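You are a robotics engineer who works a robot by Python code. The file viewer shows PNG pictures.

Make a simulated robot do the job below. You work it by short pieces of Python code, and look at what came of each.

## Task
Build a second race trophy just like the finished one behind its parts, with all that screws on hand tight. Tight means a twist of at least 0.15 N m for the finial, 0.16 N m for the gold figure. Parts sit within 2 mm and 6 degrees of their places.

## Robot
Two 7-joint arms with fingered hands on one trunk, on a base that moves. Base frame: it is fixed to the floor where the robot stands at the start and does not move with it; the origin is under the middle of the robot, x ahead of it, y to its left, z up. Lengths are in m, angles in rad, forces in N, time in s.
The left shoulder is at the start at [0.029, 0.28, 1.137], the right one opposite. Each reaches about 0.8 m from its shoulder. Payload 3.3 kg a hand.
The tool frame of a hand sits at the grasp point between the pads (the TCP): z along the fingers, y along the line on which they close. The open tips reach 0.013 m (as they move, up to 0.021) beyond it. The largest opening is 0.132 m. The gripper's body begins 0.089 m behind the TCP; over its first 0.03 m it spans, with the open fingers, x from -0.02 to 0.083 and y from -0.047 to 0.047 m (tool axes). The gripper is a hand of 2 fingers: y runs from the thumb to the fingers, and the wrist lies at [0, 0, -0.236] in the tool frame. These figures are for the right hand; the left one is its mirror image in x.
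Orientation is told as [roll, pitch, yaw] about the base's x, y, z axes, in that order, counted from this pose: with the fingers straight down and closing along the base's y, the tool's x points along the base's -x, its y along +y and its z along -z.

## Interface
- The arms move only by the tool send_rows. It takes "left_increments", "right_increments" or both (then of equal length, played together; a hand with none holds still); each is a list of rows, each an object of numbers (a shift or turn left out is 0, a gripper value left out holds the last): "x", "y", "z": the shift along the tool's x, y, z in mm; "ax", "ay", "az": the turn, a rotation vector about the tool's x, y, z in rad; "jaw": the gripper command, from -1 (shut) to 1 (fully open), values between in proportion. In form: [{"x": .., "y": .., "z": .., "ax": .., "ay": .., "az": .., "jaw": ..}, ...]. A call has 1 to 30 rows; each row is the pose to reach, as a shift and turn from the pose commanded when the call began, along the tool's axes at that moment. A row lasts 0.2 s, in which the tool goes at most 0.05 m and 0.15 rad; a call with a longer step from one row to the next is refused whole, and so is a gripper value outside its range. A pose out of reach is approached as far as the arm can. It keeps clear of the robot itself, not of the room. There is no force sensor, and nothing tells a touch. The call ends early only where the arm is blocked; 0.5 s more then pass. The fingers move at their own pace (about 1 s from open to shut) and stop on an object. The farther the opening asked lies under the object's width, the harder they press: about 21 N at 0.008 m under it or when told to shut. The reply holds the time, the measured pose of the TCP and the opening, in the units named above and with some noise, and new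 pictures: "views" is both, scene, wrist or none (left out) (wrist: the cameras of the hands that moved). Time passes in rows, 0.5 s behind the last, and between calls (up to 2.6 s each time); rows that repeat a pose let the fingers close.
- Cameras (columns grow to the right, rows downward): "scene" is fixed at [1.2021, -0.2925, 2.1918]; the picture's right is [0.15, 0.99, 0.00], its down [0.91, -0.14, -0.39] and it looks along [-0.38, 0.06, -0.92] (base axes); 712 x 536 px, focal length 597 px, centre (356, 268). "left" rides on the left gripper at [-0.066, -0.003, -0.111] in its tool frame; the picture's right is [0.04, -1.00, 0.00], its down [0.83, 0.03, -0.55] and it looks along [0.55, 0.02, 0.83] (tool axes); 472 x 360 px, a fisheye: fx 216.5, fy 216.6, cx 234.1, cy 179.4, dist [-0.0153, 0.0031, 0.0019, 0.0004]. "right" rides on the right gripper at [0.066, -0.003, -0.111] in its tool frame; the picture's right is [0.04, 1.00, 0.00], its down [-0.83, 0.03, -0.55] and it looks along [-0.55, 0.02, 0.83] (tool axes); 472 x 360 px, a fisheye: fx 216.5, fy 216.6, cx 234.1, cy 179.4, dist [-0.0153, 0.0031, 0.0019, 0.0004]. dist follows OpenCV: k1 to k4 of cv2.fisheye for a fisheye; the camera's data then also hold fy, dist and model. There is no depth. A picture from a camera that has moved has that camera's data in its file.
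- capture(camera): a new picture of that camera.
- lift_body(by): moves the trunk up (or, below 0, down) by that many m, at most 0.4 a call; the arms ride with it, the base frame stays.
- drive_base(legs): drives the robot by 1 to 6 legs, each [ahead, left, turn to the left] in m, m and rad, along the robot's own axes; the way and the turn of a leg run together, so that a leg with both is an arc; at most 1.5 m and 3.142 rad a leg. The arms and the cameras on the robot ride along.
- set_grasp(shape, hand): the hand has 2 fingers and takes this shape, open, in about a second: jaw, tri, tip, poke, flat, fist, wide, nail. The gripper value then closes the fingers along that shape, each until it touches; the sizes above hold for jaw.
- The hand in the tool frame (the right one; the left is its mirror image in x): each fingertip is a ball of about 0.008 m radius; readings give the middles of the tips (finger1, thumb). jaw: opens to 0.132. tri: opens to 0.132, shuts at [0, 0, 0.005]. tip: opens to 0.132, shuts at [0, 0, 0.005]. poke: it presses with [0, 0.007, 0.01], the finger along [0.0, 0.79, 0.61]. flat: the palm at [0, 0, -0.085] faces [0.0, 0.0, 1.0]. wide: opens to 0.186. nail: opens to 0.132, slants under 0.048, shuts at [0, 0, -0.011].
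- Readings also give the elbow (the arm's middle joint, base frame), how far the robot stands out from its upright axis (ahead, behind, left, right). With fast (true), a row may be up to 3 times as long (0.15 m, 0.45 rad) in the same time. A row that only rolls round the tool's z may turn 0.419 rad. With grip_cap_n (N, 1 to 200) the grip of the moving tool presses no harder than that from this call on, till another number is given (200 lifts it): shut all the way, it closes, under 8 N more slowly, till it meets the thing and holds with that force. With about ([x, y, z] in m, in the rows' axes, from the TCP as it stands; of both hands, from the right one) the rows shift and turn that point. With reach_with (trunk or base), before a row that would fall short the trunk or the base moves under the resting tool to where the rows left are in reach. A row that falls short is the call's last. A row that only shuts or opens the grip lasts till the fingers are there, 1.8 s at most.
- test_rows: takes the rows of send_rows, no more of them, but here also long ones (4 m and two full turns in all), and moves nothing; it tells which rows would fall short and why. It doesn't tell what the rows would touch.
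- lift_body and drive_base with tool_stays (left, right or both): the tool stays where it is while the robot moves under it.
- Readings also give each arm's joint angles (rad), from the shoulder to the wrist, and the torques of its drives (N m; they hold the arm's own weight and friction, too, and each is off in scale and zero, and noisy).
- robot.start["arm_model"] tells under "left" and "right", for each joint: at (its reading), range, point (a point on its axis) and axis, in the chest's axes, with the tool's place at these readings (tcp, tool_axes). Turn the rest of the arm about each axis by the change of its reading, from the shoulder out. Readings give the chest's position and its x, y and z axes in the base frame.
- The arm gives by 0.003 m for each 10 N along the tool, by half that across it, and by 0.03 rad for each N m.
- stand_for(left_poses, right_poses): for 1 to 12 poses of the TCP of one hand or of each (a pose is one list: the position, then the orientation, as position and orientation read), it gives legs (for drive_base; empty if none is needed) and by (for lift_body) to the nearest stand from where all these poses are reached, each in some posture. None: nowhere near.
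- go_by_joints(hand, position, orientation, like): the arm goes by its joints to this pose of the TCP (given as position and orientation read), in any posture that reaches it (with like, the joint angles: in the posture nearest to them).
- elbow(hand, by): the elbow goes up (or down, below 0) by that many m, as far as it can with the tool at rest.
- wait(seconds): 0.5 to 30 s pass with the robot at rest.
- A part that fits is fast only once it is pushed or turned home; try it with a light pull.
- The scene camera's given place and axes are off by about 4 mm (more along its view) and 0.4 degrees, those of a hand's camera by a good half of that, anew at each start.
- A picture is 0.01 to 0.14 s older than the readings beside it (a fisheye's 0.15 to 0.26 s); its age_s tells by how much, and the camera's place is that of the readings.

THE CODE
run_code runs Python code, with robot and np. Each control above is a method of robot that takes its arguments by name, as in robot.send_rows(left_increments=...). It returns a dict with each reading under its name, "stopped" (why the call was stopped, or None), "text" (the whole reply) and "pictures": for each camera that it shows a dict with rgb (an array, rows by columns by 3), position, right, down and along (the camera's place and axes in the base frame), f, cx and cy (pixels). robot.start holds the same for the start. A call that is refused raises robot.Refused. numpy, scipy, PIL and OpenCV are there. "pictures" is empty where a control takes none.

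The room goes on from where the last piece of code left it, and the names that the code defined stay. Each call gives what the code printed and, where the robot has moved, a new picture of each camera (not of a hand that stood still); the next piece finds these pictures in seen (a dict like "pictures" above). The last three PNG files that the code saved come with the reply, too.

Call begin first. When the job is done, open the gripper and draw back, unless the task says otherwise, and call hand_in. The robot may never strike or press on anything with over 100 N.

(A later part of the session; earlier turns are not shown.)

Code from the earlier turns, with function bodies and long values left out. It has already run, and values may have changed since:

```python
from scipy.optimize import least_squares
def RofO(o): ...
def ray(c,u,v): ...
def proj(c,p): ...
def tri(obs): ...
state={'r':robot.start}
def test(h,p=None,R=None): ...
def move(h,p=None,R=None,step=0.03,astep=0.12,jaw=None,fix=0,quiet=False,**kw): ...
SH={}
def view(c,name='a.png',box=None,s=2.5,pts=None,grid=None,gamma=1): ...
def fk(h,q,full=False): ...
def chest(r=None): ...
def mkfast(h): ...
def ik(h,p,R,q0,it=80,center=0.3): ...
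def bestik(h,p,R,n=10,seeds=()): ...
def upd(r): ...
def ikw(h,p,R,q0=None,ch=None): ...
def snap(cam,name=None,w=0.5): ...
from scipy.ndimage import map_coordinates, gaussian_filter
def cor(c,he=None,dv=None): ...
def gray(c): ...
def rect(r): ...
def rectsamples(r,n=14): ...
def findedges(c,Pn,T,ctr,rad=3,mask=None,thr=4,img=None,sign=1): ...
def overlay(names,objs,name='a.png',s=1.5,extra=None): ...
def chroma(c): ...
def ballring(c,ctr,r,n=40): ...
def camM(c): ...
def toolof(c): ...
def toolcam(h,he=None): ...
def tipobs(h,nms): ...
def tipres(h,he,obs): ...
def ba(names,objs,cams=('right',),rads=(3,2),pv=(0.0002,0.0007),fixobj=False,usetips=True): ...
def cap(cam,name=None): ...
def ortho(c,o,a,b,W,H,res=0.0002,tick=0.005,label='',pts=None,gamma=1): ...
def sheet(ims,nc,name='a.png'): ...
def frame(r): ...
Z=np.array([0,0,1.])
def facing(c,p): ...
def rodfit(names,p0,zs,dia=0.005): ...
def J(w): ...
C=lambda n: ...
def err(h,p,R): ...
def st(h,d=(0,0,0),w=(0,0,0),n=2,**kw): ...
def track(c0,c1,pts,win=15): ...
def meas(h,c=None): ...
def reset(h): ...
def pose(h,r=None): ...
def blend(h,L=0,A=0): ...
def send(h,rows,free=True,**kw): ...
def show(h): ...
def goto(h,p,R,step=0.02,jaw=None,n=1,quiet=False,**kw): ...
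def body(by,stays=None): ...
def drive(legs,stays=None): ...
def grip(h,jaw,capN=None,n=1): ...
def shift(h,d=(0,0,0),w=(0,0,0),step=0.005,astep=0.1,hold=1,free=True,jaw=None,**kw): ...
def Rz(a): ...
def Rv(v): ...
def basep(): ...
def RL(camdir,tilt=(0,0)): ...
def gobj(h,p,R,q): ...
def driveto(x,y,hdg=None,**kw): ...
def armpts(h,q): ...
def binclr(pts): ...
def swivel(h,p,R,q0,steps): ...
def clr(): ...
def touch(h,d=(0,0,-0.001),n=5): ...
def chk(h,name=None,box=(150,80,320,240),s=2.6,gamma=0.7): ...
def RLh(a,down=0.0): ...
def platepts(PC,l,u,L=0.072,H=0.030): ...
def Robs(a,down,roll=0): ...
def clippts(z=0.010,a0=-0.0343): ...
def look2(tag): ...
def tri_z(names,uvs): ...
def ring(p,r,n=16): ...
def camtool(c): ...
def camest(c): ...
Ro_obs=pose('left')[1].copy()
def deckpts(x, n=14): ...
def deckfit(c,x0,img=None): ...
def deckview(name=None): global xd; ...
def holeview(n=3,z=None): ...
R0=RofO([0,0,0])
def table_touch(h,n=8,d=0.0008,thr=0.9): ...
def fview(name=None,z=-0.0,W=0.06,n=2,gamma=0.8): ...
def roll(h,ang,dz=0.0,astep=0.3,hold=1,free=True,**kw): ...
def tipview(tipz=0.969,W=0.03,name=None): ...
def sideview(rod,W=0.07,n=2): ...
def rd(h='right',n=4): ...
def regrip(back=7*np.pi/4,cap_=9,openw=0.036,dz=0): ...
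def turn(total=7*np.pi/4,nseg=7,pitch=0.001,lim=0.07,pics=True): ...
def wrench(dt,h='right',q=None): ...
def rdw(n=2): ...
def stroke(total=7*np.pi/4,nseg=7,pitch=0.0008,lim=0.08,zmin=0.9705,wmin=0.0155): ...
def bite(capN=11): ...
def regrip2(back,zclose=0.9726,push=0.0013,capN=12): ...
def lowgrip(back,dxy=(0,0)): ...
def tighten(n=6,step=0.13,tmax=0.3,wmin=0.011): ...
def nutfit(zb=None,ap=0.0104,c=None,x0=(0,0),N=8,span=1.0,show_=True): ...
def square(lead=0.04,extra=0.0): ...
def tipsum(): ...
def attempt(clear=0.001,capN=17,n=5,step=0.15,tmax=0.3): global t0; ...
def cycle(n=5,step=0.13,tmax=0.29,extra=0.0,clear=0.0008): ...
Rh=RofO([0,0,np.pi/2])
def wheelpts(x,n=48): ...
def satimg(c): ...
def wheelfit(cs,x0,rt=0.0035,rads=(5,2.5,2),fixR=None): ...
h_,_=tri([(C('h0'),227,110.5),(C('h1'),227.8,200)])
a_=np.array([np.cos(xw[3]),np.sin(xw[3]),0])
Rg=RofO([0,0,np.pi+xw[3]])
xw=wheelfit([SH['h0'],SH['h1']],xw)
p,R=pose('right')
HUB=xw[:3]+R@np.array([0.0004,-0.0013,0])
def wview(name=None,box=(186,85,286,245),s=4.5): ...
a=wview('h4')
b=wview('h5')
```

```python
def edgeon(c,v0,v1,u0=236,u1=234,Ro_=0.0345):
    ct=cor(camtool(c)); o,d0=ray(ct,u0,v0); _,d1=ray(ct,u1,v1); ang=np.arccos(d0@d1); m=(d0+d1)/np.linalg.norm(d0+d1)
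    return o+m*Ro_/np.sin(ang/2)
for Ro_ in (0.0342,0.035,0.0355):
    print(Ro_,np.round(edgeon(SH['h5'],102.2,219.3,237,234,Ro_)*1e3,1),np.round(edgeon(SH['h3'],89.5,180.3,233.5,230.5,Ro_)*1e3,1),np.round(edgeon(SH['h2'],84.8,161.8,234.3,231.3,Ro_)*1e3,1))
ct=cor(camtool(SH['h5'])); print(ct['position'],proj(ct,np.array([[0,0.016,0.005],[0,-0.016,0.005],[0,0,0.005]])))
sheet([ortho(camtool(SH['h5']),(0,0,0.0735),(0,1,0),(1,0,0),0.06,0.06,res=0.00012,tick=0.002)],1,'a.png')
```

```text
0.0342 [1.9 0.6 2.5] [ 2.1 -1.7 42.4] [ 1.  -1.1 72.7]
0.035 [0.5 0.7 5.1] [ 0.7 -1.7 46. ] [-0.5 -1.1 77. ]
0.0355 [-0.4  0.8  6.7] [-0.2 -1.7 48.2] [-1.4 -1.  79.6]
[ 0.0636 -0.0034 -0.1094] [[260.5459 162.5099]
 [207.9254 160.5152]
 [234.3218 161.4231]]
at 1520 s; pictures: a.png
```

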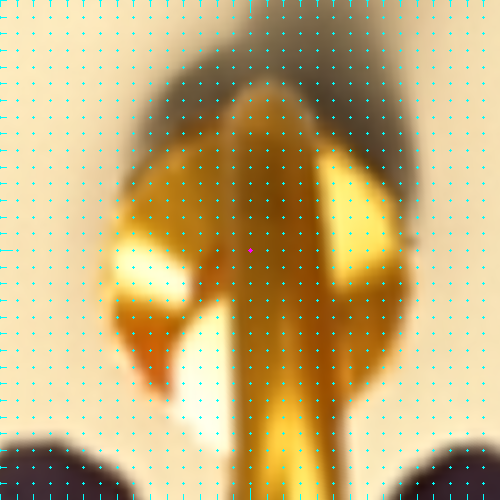

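```python
p,R=pose('right'); shift('right',R@np.array([0.0006,0.0008,0]),free=False)
T0=np.mean([upd(robot.wait(seconds=0.5))['right_joint torques'] for i in range(3)],0)
grip('right',-1,capN=7,n=3); a=wview('h6')
grip('right',-1,capN=12,n=2); b=wview('h7')
shift('right',(0,0,0.006),step=0.002,free=False); c_=wview('h8')
T1=np.mean([upd(robot.wait(seconds=0.5))['right_joint torques'] for i in range(3)],0); print(wrench(T1-T0).round(2),state['r']['right_gripper_width'],state['r']['right_fingertips'])
sheet([a,b,c_],3,'a.png')
```

```text
width 0.0025 [[-0.0001, 0.0096, 0.0052], [0.0009, -0.0099, 0.0055]]
width 0.0028 [[-0.0001, 0.0096, 0.0052], [0.0004, -0.0087, 0.0028]]
[-0.22 -0.06  0.75  0.   -0.02  0.02] 0.0029 [[-0.0001, 0.0096, 0.0052], [0.0004, -0.0087, 0.0028]]
at 1527 s; pictures: scene, right, a.png
```

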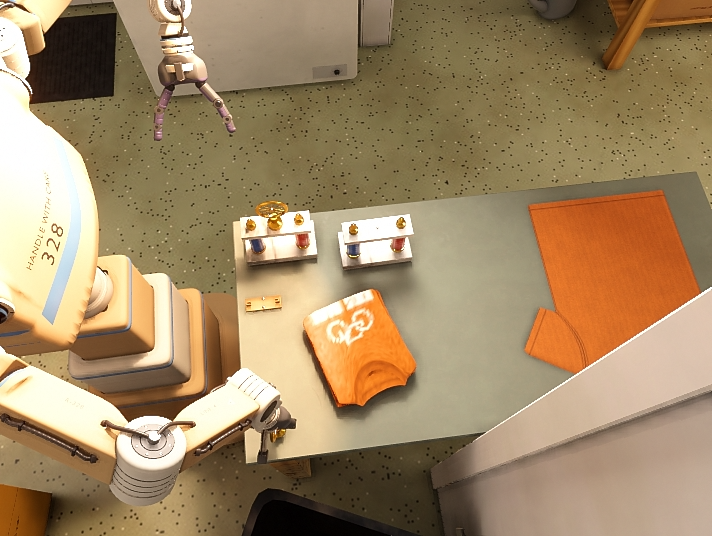

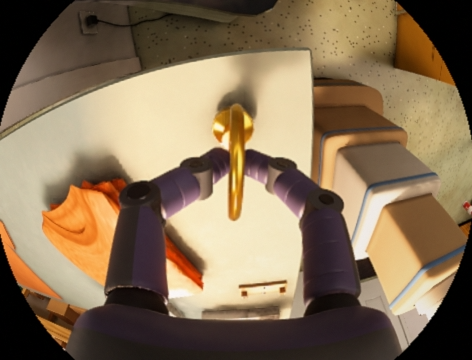

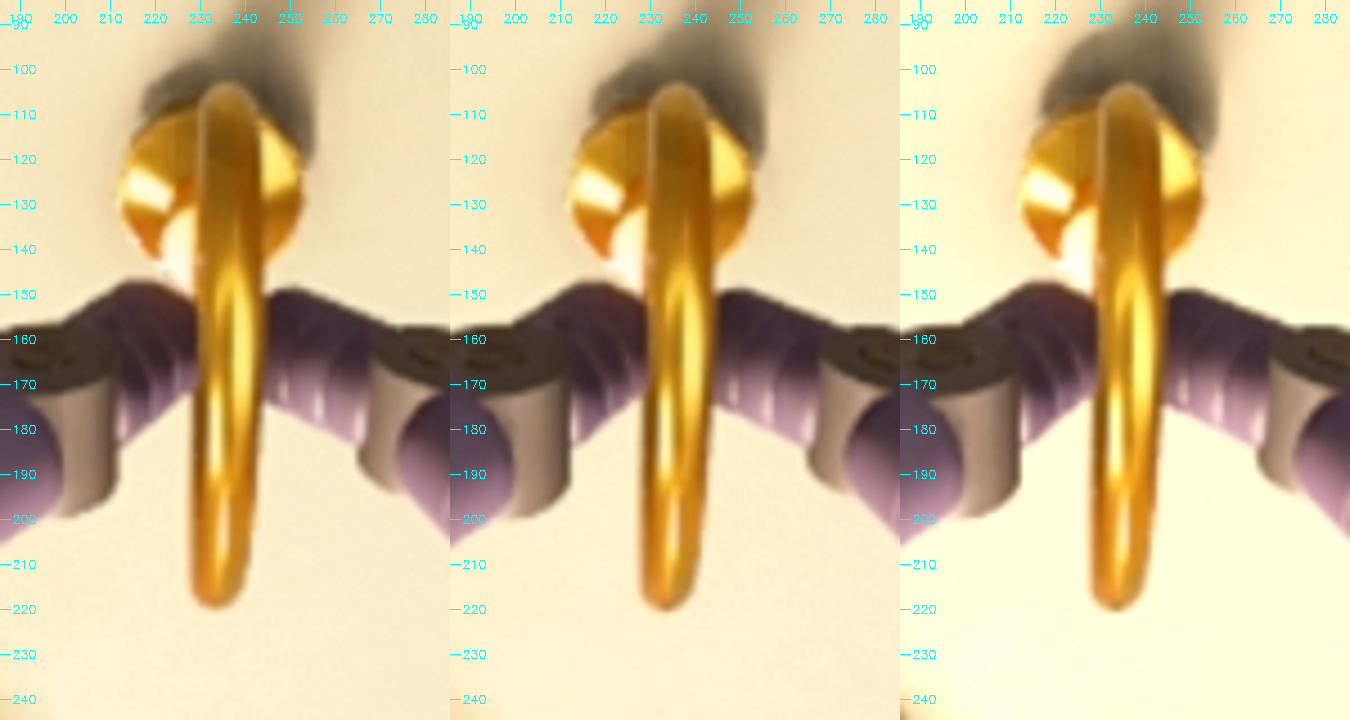

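```python
shift('right',(0,0,0.014),step=0.004)
move('right',(0.88,-0.428,0.915),RofO([0,0,np.pi-0.1]),step=0.012,astep=0.05); a=wview()
goto('right',(0.757,-0.43,0.912),RofO([0,0,np.pi]),step=0.012); b=wview()
print(state['r']['right_gripper_width'],state['r']['right_fingertips'])
sheet([a,b],2,'a.png')
```

```text
right t 1531.3 est [ 0.88   -0.4277  0.915 ] [-0.     0.     3.041] meas-est [0.  0.4 0. ] [ 3. -2. -2.] w 0.0029 q [ 1.5   0.41 -2.12  1.5  -0.99 -0.04 -0.37]
right t 1534.9 est [ 0.757  -0.4299  0.9117] [0.    0.    3.141] meas-est [ 0.1  0.2 -0.5] [-1. -1. -3.] w 0.0029 q [ 1.44  0.05 -2.06  1.28 -1.06  0.   -0.31]
0.0029 [[-0.0001, 0.0096, 0.0052], [0.0004, -0.0087, 0.0028]]
at 1535 s; pictures: scene, right, a.png
```

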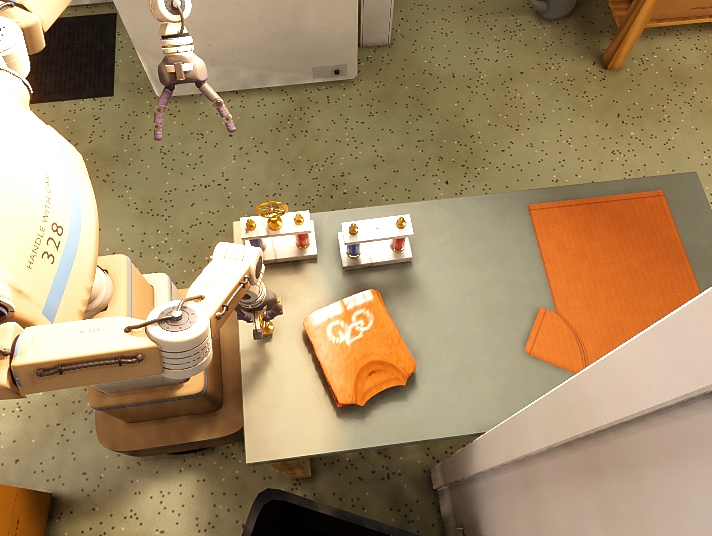

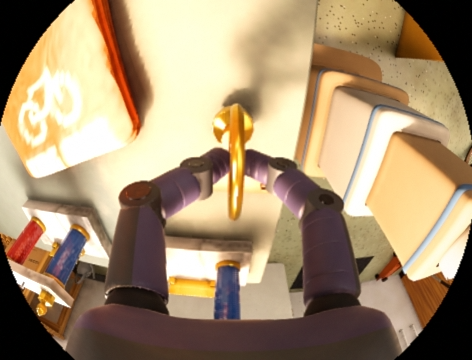

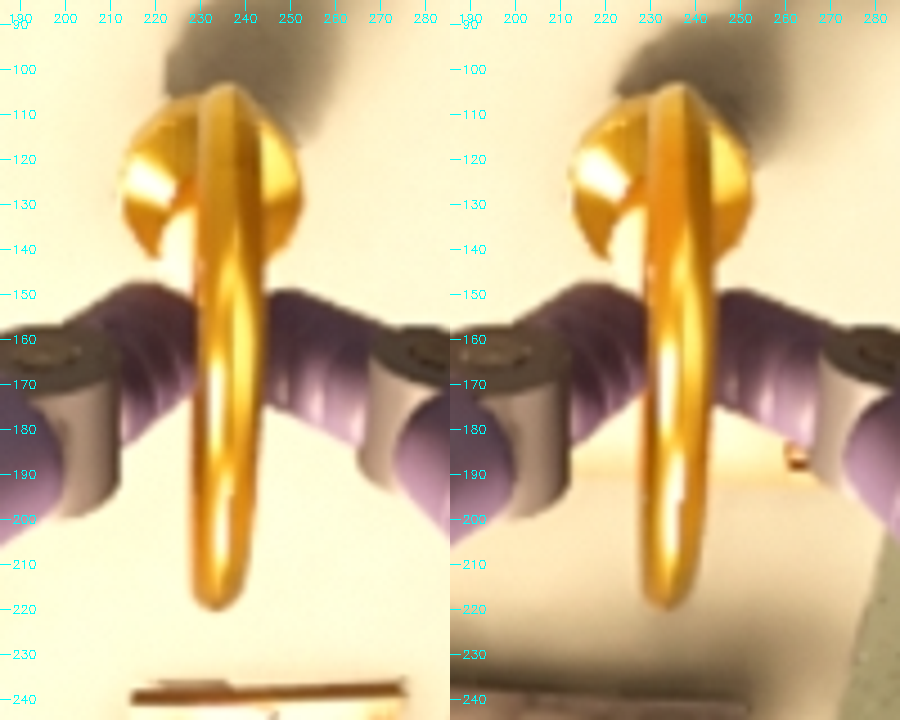

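```python
shift('right',(0,0,-0.013),step=0.004)
t0=np.mean([upd(robot.wait(seconds=0.5))['right_joint torques'] for i in range(3)],0)
for i in range(7):
    shift('right',(0,0,-0.001),free=False); w,tw=rdw(1)
    if w[2]<-1.3: break
shift('right',(0,0,0.0004),free=False)
send('right',[{'jaw':J(0.014)}]*2,free=False); a=wview()
send('right',[{'jaw':J(0.04)}]*2,free=False)
shift('right',(0,0,0.075),step=0.012); b=wview('h9')
sheet([a,b],2,'a.png'); show('right')
```

```text
z 0.8978 d [-0.5 -0.   0. ] F [-0.1 -0.1  0.5] twist 0.010 q7 -0.33 w 0.0029 [[-0.1, 9.6, 5.2], [0.4, -8.7, 2.8]]
z 0.8968 d [-0.2 -0.9  0.3] F [0.2 0.2 0.5] twist 0.000 q7 -0.33 w 0.0029 [[-0.1, 9.6, 5.2], [0.4, -8.7, 2.8]]
z 0.8958 d [-0.3  0.6  1.2] F [ 0.1 -0.   0.4] twist 0.000 q7 -0.34 w 0.0029 [[-0.1, 9.6, 5.2], [0.4, -8.7, 2.8]]
z 0.8948 d [ 0.5 -0.8  0.8] F [-0.1 -0.1  0.8] twist 0.000 q7 -0.33 w 0.0029 [[-0.1, 9.6, 5.2], [0.4, -8.7, 2.8]]
z 0.8938 d [-0.4 -1.   0.3] F [ 0.  -0.3 -2.1] twist 0.010 q7 -0.34 w 0.0029 [[-0.1, 9.6, 5.2], [0.4, -8.7, 2.8]]
right t 1549.0 est [ 0.7575 -0.4298  0.9692] [0.   0.   3.14] meas-est [ 0.5 -0.4 -0.3] [-0. -1. -2.] w 0.0392 q [ 1.58  0.1  -2.    1.45 -1.14  0.06 -0.21]
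at 1549 s; pictures: scene, right, a.png
```

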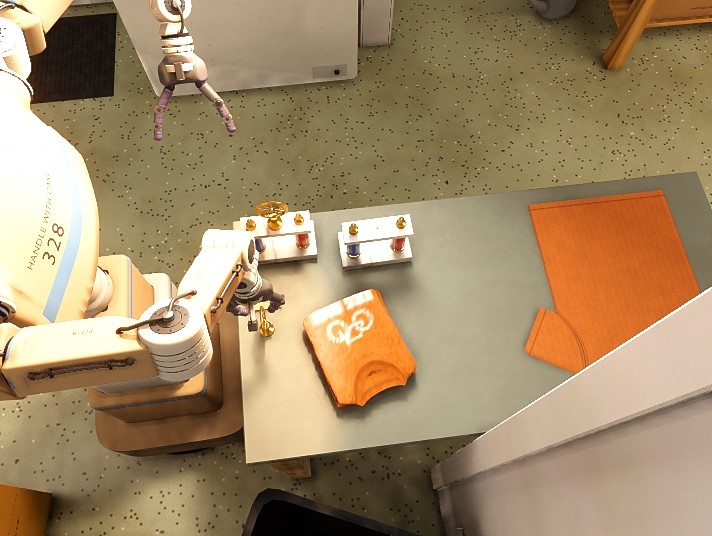

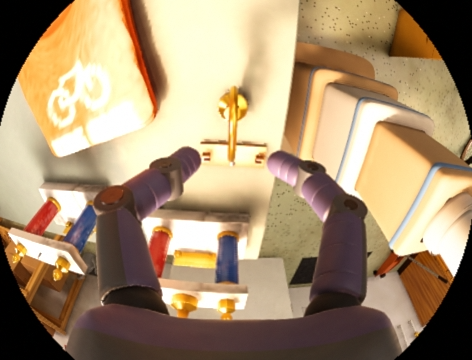

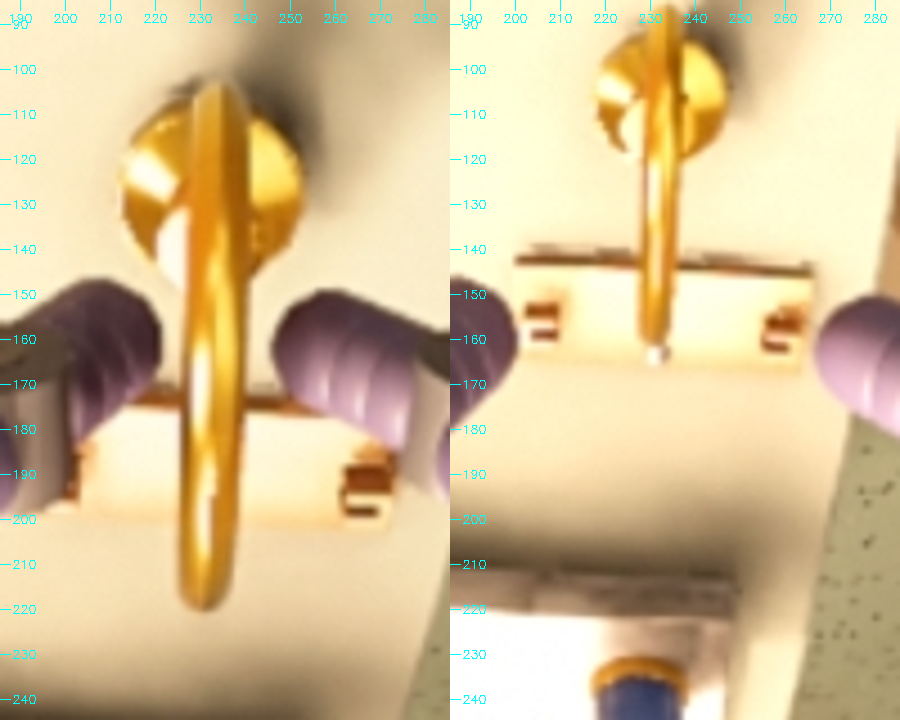

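```python
FIG=np.array([0.7575,-0.429,0.890])
move('right',(0.80,-0.44,1.06),RofO([0,0,np.pi-0.4]),step=0.03)
move('right',(0.86,-0.45,1.16),Rh,step=0.03)
driveto(0.62,-0.95,np.pi/2)
driveto(0.40,-0.95,0)
driveto(0.09,-0.95,0)
driveto(0.09,-0.19,0)
show('right'); show('left')
```

```text
right t 1550.3 est [ 0.7997 -0.4397  1.0598] [-0.001 -0.001  2.742] meas-est [-0.3  0.3 -0.2] [5. 4. 1.] w 0.0392 q [ 1.83  0.28 -1.96  1.74 -1.21  0.18  0.27]
right t 1552.7 est [ 0.8603 -0.4503  1.162 ] [-0.    0.    1.57] meas-est [ 0.1 -0.1  0.5] [-1. -0. -2.] w 0.0392 q [ 2.17  0.46 -2.03  1.9  -1.23  0.44  1.39]
base [0.6272, -0.9535, 1.574] chest [0.6212, -0.9471, 1.3687]
base [0.3895, -0.9494, -0.009] chest [0.3955, -0.9486, 1.3687]
base [0.0903, -0.9488, -0.007] chest [0.0963, -0.9479, 1.3679]
base [0.0952, -0.1978, -0.011] chest [0.101, -0.1974, 1.3692]
right t 1569.7 est [ 0.4642 -0.4215  1.1618] [-0.003  0.005 -0.014] meas-est [0. 0. 0.] [0. 0. 0.] w 0.0392 q [ 2.17  0.46 -2.03  1.9  -1.23  0.44  1.39]
left t 1569.7 est [0.4161 0.0154 1.1691] [-0.     0.754  1.55 ] meas-est [0. 0. 0.] [0. 0. 0.] w 0.1311 q [ 1.28  1.2  -1.04  2.13 -1.2   0.48 -0.51]
at 1570 s; pictures: scene, right, left
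```

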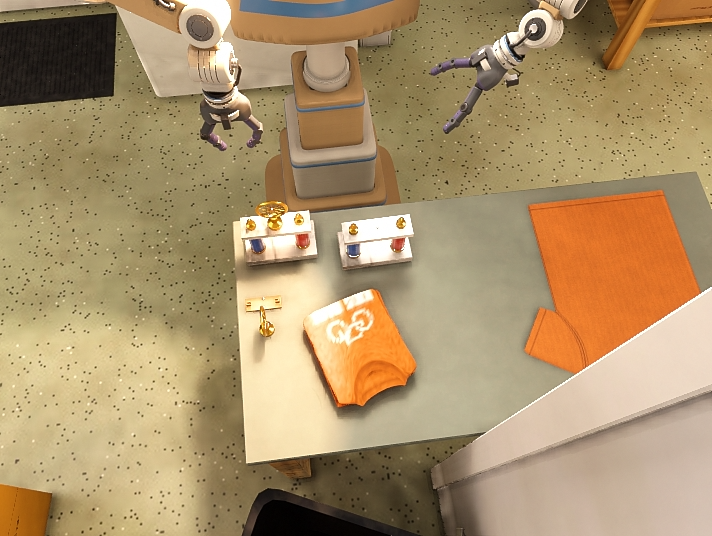

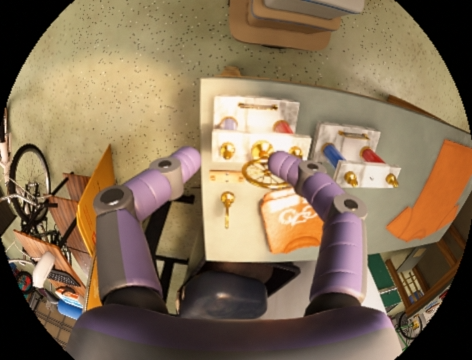

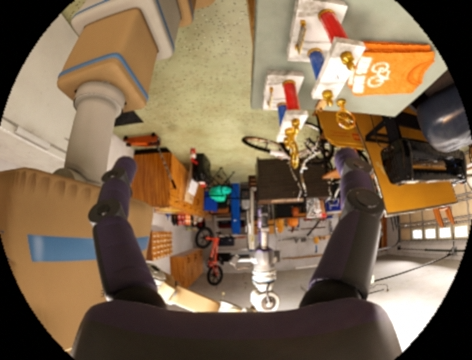

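```python
driveto(0.09,-0.15,0)
driveto(0.27,-0.15,0)
move('right',(0.757,-0.42,1.10),R0,step=0.03)
body(-0.04)
goto('right',FIG+[0,0,0.075],R0,step=0.02,jaw=J(0.04)); a=wview('i0',box=(186,70,286,230))
goto('right',FIG+[0,0,0.045],R0,step=0.01); b=wview('i1',box=(186,70,286,230))
sheet([a,b],2,'a.png')
```

```text
base [0.0858, -0.1506, -0.003] chest [0.0952, -0.1499, 1.369]
base [0.2737, -0.1493, -0.003] chest [0.2798, -0.1499, 1.3688]
right t 1576.4 est [ 0.756  -0.4211  1.0998] [-0.001  0.002 -0.002] meas-est [-0.6 -0.6 -0.1] [-1.  2. -2.] w 0.0392 q [ 1.95  0.32 -2.25  1.24 -1.15  0.52  0.9 ]
chest [0.2778, -0.1492, 1.3286]
right t 1579.6 est [ 0.7579 -0.4297  0.9655] [-0.     0.001 -0.001] meas-est [ 0.7 -1.1  0.8] [-0.  1. -1.] w 0.0392 q [ 1.63  0.36 -2.01  1.06 -1.22  0.24  0.73]
right t 1581.8 est [ 0.7574 -0.4288  0.9348] [-0.    -0.001  0.001] meas-est [-0.3  0.4 -0.7] [-1. -4.  4.] w 0.0392 q [ 1.56  0.34 -2.02  1.02 -1.16  0.21  0.72]
at 1582 s; pictures: scene, right, left, a.png
```

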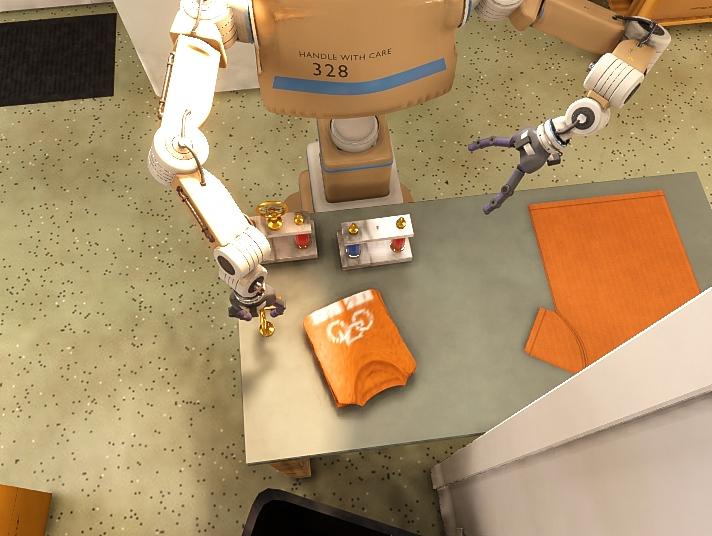

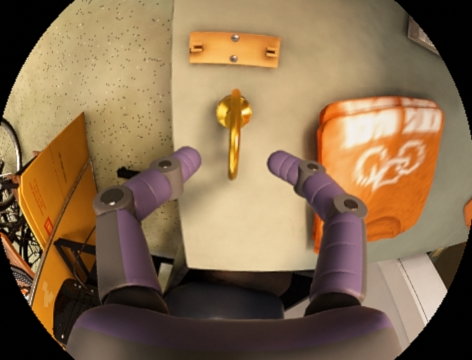

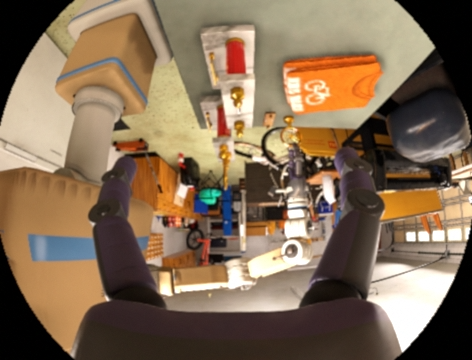

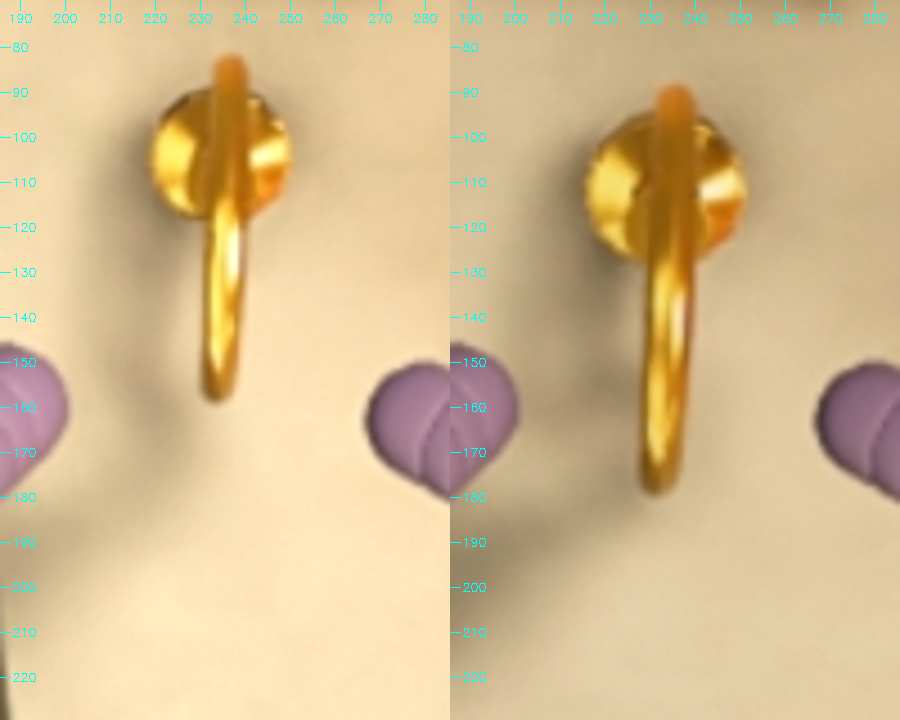

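```python
e_=edgeon(SH['i1'],88,179.8,235.3,231.3,0.0348); print(np.round(e_*1e3,1))
p,R=pose('right'); shift('right',R@np.array([e_[0]-0.0004,e_[1],0.040]),step=0.01,jaw=J(0.03))
send('right',[{'jaw':J(0.016)}]*2,free=False); b=wview('i2'); show('right')
sheet([b,ortho(camtool(SH['i2']),(0,0,0.0735),(0,1,0),(1,0,0),0.06,0.096,res=0.06/450,tick=0.002)],2,'a.png')
```

```text
[ 2.5 -0.7 43.7]
right t 1586.1 est [ 0.7555 -0.4294  0.8946] [-0.    -0.002  0.002] meas-est [ 0.4  0.7 -0.3] [ 1. -3.  4.] w 0.0158 q [ 1.47  0.3  -2.05  0.91 -1.09  0.21  0.68]
at 1586 s; pictures: scene, right, a.png
```

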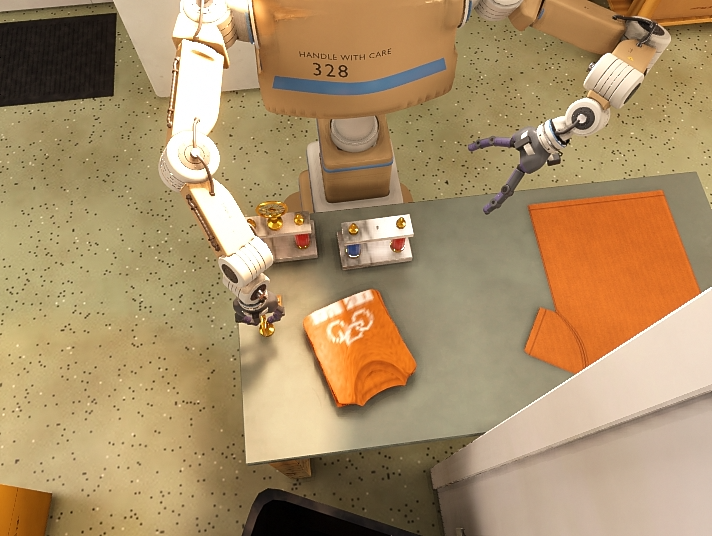

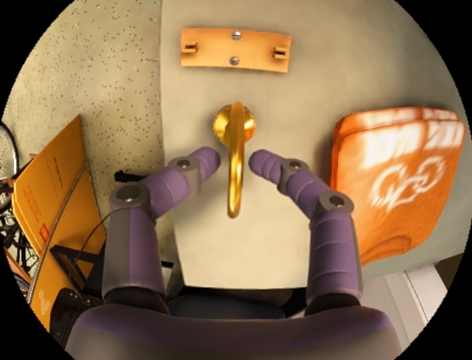

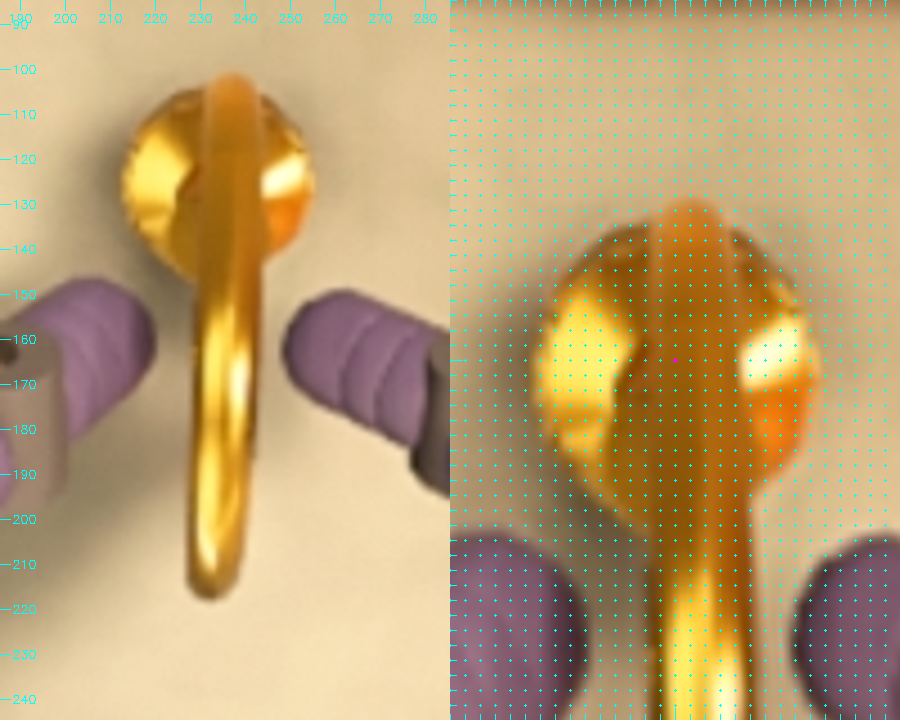

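```python
e_=edgeon(SH['i2'],100.6,218.3,237.2,232.2,0.0349); print(np.round(e_*1e3,1))
p,R=pose('right'); shift('right',R@np.array([0.0009,0.0002,0]),free=False)
grip('right',-1,capN=7,n=3); grip('right',-1,capN=12,n=2); a=wview('i3')
shift('right',(0,0,0.008),step=0.002,free=False); b=wview('i4')
shift('right',(0,0,0.05),step=0.008)
move('right',(0.755,-0.33,1.02),R0,step=0.012); c_=wview('i5')
print(state['r']['right_gripper_width'],state['r']['right_fingertips'])
sheet([a,b,c_],3,'a.png')
```

```text
[1.7 0.1 4.5]
width 0.0036 [[-0.0002, 0.0099, 0.0055], [0.0001, -0.009, 0.004]]
width 0.0036 [[-0.0002, 0.0099, 0.0055], [0.0001, -0.008, 0.0042]]
right t 1595.5 est [ 0.7545 -0.3297  1.0202] [ 0.001 -0.    -0.   ] meas-est [-0.6  0.4  0.3] [ 4. -1. -2.] w 0.0036 q [ 1.74  0.14 -2.    1.08 -1.28  0.34  0.96]
0.0036 [[-0.0002, 0.0099, 0.0055], [0.0001, -0.008, 0.0042]]
at 1596 s; pictures: scene, right, a.png
```

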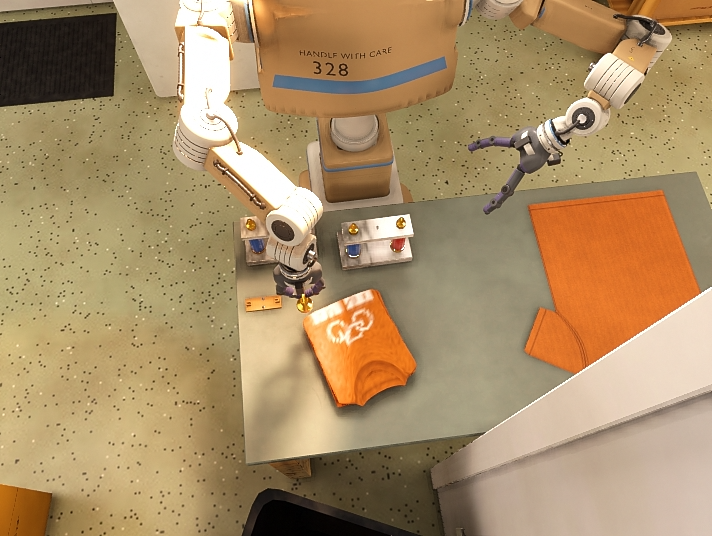

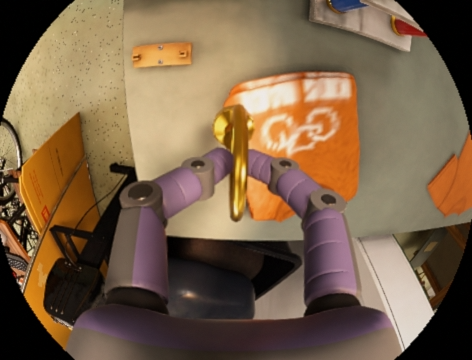

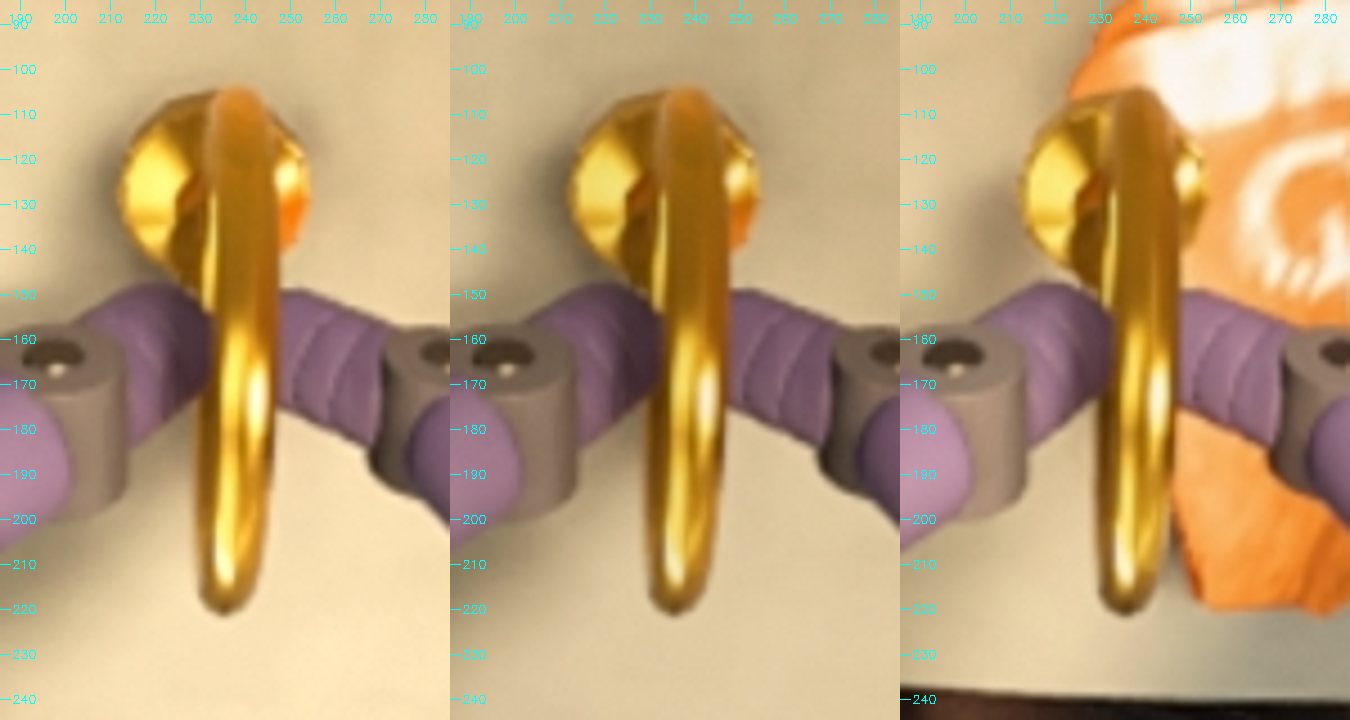

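```python
body(0.08)
move('left',(0.58,0.16,1.2),Ro_obs,step=0.04)
driveto(0.235,0.02,0)
goto('right',(0.645,-0.144,1.06),R0,step=0.012); c=snap('right','j0'); a=wview('i6')
im=ortho(camest(c),(0.594,-0.1435,0.958),(0,1,0),(-1,0,0),0.2,0.08,res=0.0002)
sheet([im],1,'b.png'); sheet([a],1,'a.png')
```

```text
chest [0.2779, -0.1497, 1.4078]
left t 1598.6 est [0.5797 0.1598 1.2011] [0.    0.754 1.569] meas-est [-0.2 -0.2  0.9] [-3.  1. -0.] w 0.1311 q [ 1.17  1.4  -0.96  1.96 -1.33  0.64 -0.86]
base [0.2348, 0.0222, 0.005] chest [0.2405, 0.0252, 1.4078]
right t 1604.0 est [ 0.6453 -0.1441  1.0599] [ 0.     0.001 -0.002] meas-est [ 0.5 -0.2 -0.1] [ 0.  2. -3.] w 0.0038 q [ 1.66  0.28 -1.89  1.53 -1.28  0.1   1.26]
at 1605 s; pictures: scene, right, left, b.png, a.png
```

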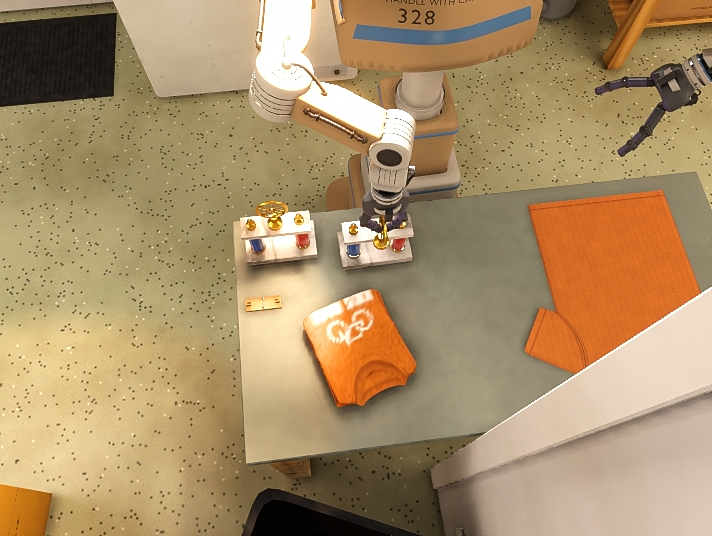

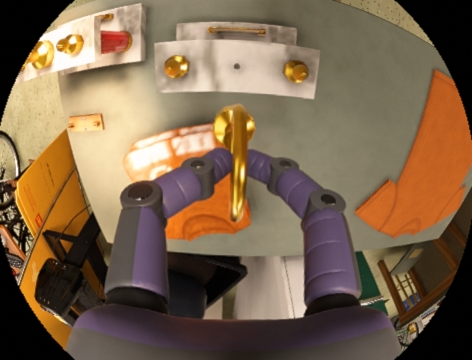

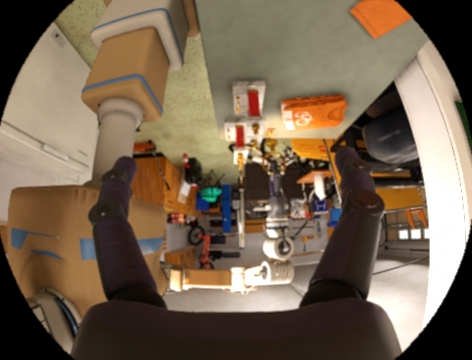

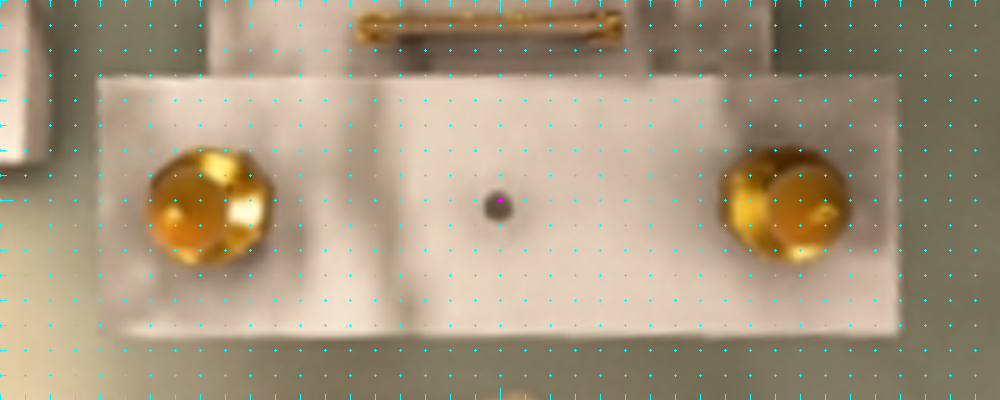

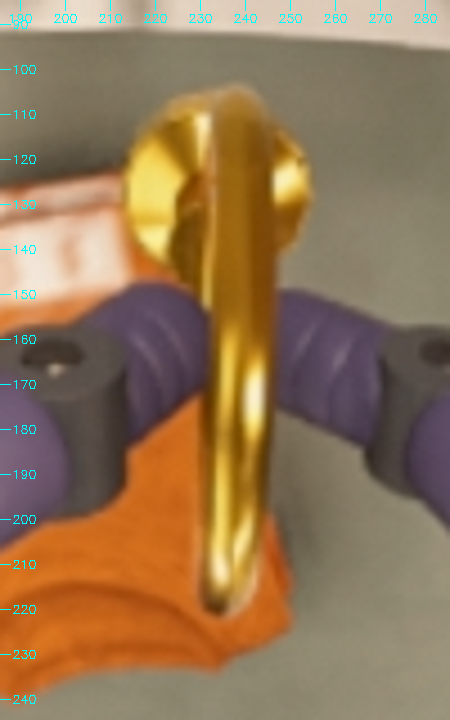

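```python
STUD=np.array([0.595,-0.1438,0.967])
goto('left',(0.675,0.0,0.945),Rz(-0.3)@Ro_obs,step=0.04)
goto('right',(STUD[0],STUD[1],1.05),R0,step=0.008)
def footview(name=None):
    upd(robot.wait(seconds=0.5)); cs=[cap('right',name) for i in range(2)]; p,R=pose('right'); zd=p[2]-0.958
    a=ortho([camtool(c) for c in cs],(0,0,0.0735),(0,1,0),(1,0,0),0.05,0.07,res=0.000125,tick=0.002)
    b=ortho([camtool(c) for c in cs],(0,0,zd),(0,1,0),(1,0,0),0.18,0.07,res=0.00025,tick=0.005)
    cl=[camest(cap('left')) for i in range(2)]
    d=ortho(cl,STUD+[0,0,0.008],facing(cl[0],STUD),Z,0.09,0.035,res=0.000125,gamma=0.8)
    sheet([a,np.vstack([b,d])],2,'a.png')
footview('j1'); show('right')
```

```text
!! left hand out of reach, approached as far as the arm can row 12 (row 12: the arm is stretched; short by 0.008 m and 0.0 rad)
STOPPED: short
left t 1608.2 est [0.6746 0.0027 0.95  ] [-0.001  0.751  1.273] meas-est [0. 0. 0.] [0. 0. 0.] w 0.1311 q [ 1.1  -0.22 -2.42  0.18 -0.09  1.09 -0.46]
right t 1611.1 est [ 0.5952 -0.1439  1.05  ] [ 0.     0.    -0.001] meas-est [ 0.6 -0.3 -0.1] [ 2.  2. -3.] w 0.0038 q [ 1.66  0.32 -1.93  1.8  -1.23  0.01  1.46]
right t 1611.6 est [ 0.5952 -0.1439  1.05  ] [ 0.     0.    -0.001] meas-est [ 0.6 -0.4 -0.1] [ 2.  2. -3.] w 0.0038 q [ 1.66  0.33 -1.93  1.8  -1.23  0.01  1.46]
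at 1612 s; pictures: scene, right, left, a.png
```

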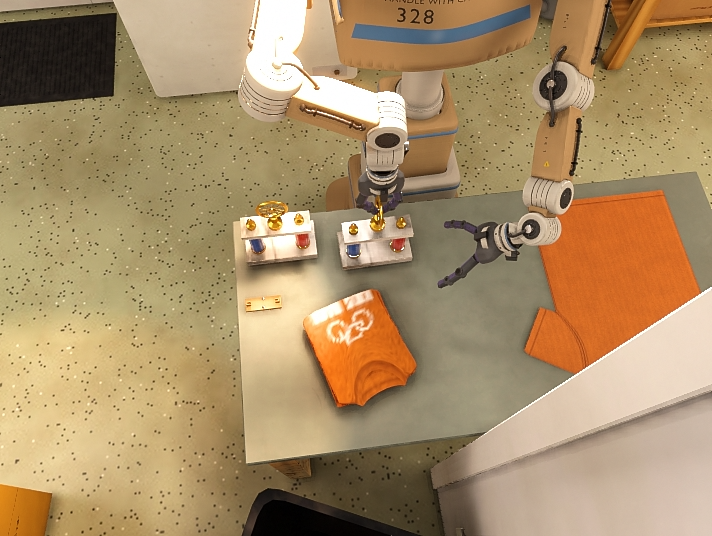

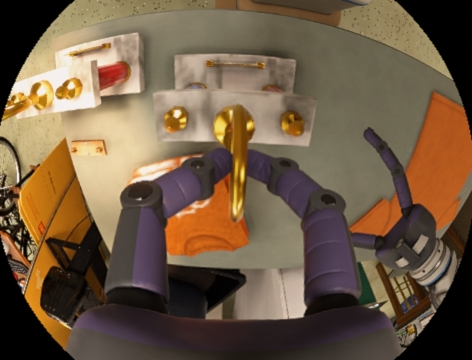

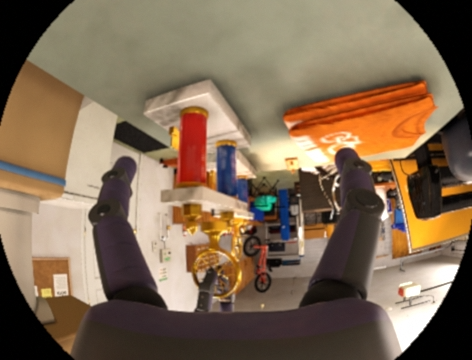

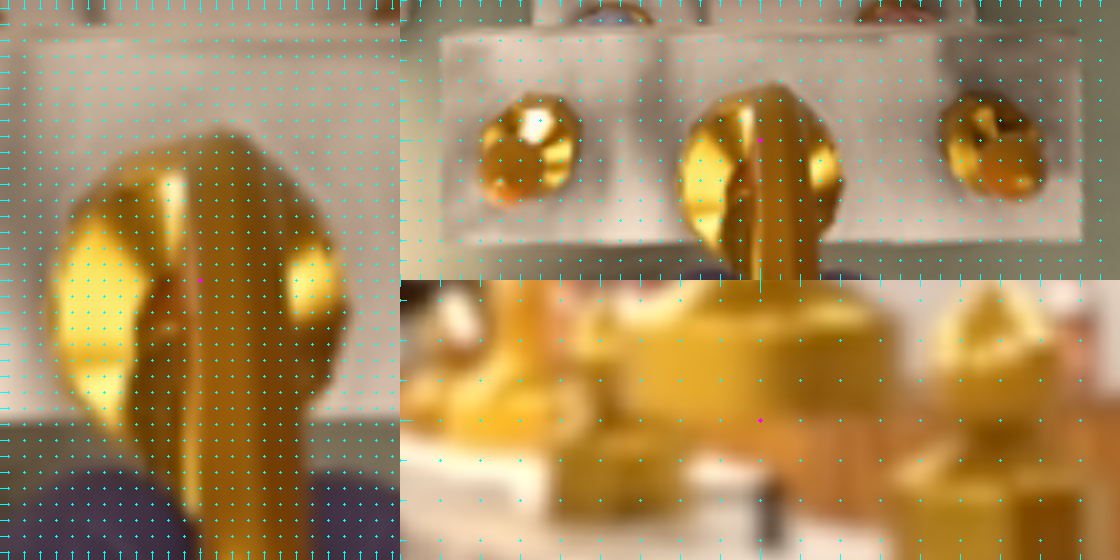

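```python
p,R=pose('right'); shift('right',R@np.array([0.0005,0.0003,0])+[0,0,-0.007],step=0.004)
t0=np.mean([upd(robot.wait(seconds=0.5))['right_joint torques'] for i in range(4)],0); t0[6]=-0.083
for i in range(12):
    shift('right',(0,0,-0.001),free=False); w,tw=rdw(1)
    if w[2]<-2.0: break
footview('j2')
```

```text
z 1.0415 d [ 0.4 -0.4 -1.1] F [ 0.  -0.1  0.1] twist 0.003 q7 1.46 w 0.0038 [[-0.2, 9.9, 5.5], [0.1, -8.0, 4.2]]
z 1.0405 d [ 0.2 -0.5 -0.5] F [ 0.2 -0.1  0.1] twist 0.003 q7 1.45 w 0.003 [[-0.3, 6.2, 3.7], [-0.2, -7.2, 3.9]]
z 1.0395 d [-0.4 -0.4  0.4] F [ 0.  -0.2 -0.2] twist -0.007 q7 1.46 w 0.003 [[-0.3, 6.2, 3.7], [-0.2, -7.2, 3.9]]
z 1.0385 d [ 0.5 -0.5  0.8] F [ 0.1 -0.  -0. ] twist -0.007 q7 1.45 w 0.003 [[-0.3, 6.2, 3.7], [-0.2, -7.2, 3.9]]
z 1.0375 d [-0.1  0.1 -0.3] F [ 0.  -0.  -0.1] twist 0.003 q7 1.45 w 0.003 [[-0.3, 6.2, 3.7], [-0.2, -7.2, 3.9]]
z 1.0365 d [-0.1 -0.5  0.2] F [-0.  -0.2 -0.1] twist 0.003 q7 1.45 w 0.0026 [[-0.3, 6.2, 3.7], [-0.2, -7.2, 3.9]]
z 1.0355 d [-0.  -0.4 -0.1] F [ 1.8 -0.5 -1.4] twist 0.013 q7 1.45 w 0.0025 [[0.5, 8.1, 4.0], [-0.2, -7.2, 3.9]]
z 1.0345 d [ 0.1 -0.4  0.6] F [ 2.7  0.9 -3.6] twist -0.007 q7 1.45 w 0.0029 [[0.2, 7.7, 4.0], [-0.2, -7.2, 3.9]]
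at 1624 s; pictures: scene, right, a.png
```

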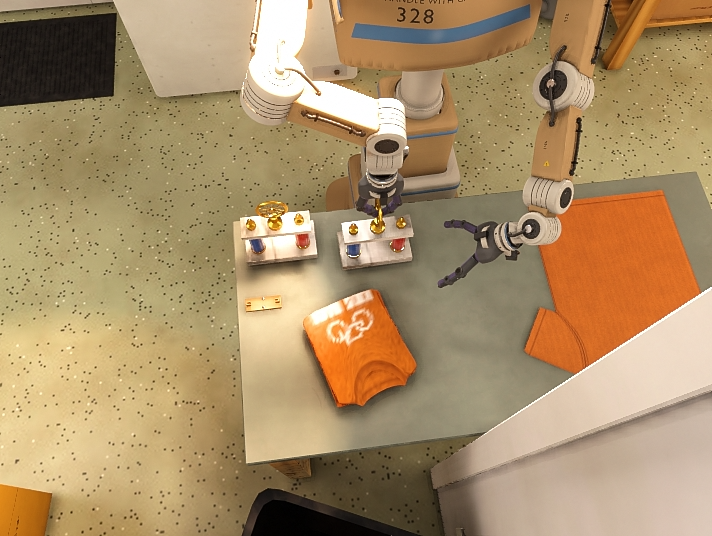

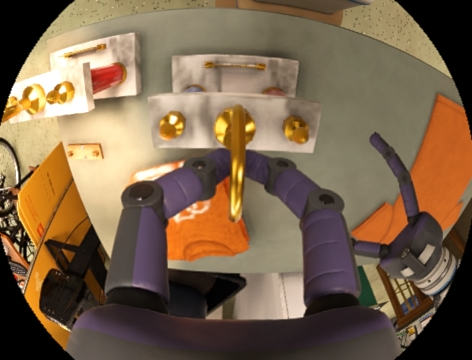

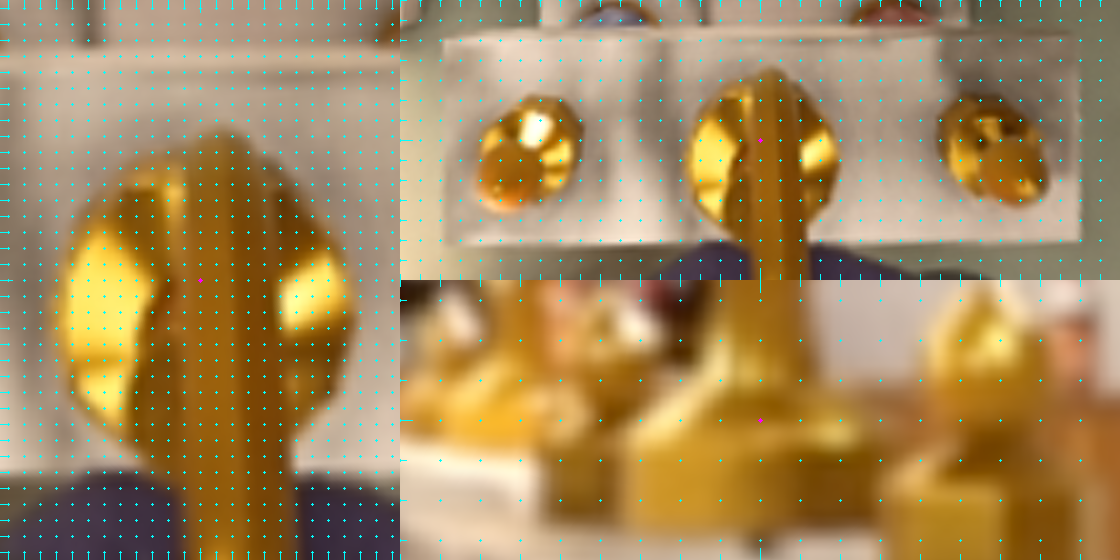

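```python
for i in range(3):
    roll('right',0.43,dz=0.00005,astep=0.15,free=False); w,tw=rdw(1)
a=wview('k0')
send('right',[{'jaw':J(0.03)}]*2,free=False); b=wview('k1'); show('right')
sheet([a,b],2,'b.png')
footview()
```

```text
z 1.0344 d [-0.2  0.1  0.9] F [ 2.4 -0.3 -4. ] twist 0.023 q7 1.87 w 0.0029 [[0.2, 7.7, 4.0], [-0.2, -7.2, 3.9]]
z 1.0344 d [-0.5  0.4  1.1] F [ 1.3 -1.  -1.4] twist -0.007 q7 2.29 w 0.0027 [[0.2, 7.7, 4.0], [-0.2, -7.2, 3.9]]
z 1.0343 d [-0.7 -0.4  0.6] F [ 1.1 -2.5 -3.7] twist 0.033 q7 2.72 w 0.0027 [[0.2, 7.7, 4.0], [-0.2, -7.2, 3.9]]
right t 1630.4 est [ 0.5948 -0.1436  1.0343] [-0.001  0.001 -1.291] meas-est [ 0.3 -1.8 -0.9] [ 0. -3.  2.] w 0.0304 q [ 1.58  0.34 -1.88  1.77 -1.27 -0.06  2.71]
at 1631 s; pictures: scene, right, b.png, a.png
```

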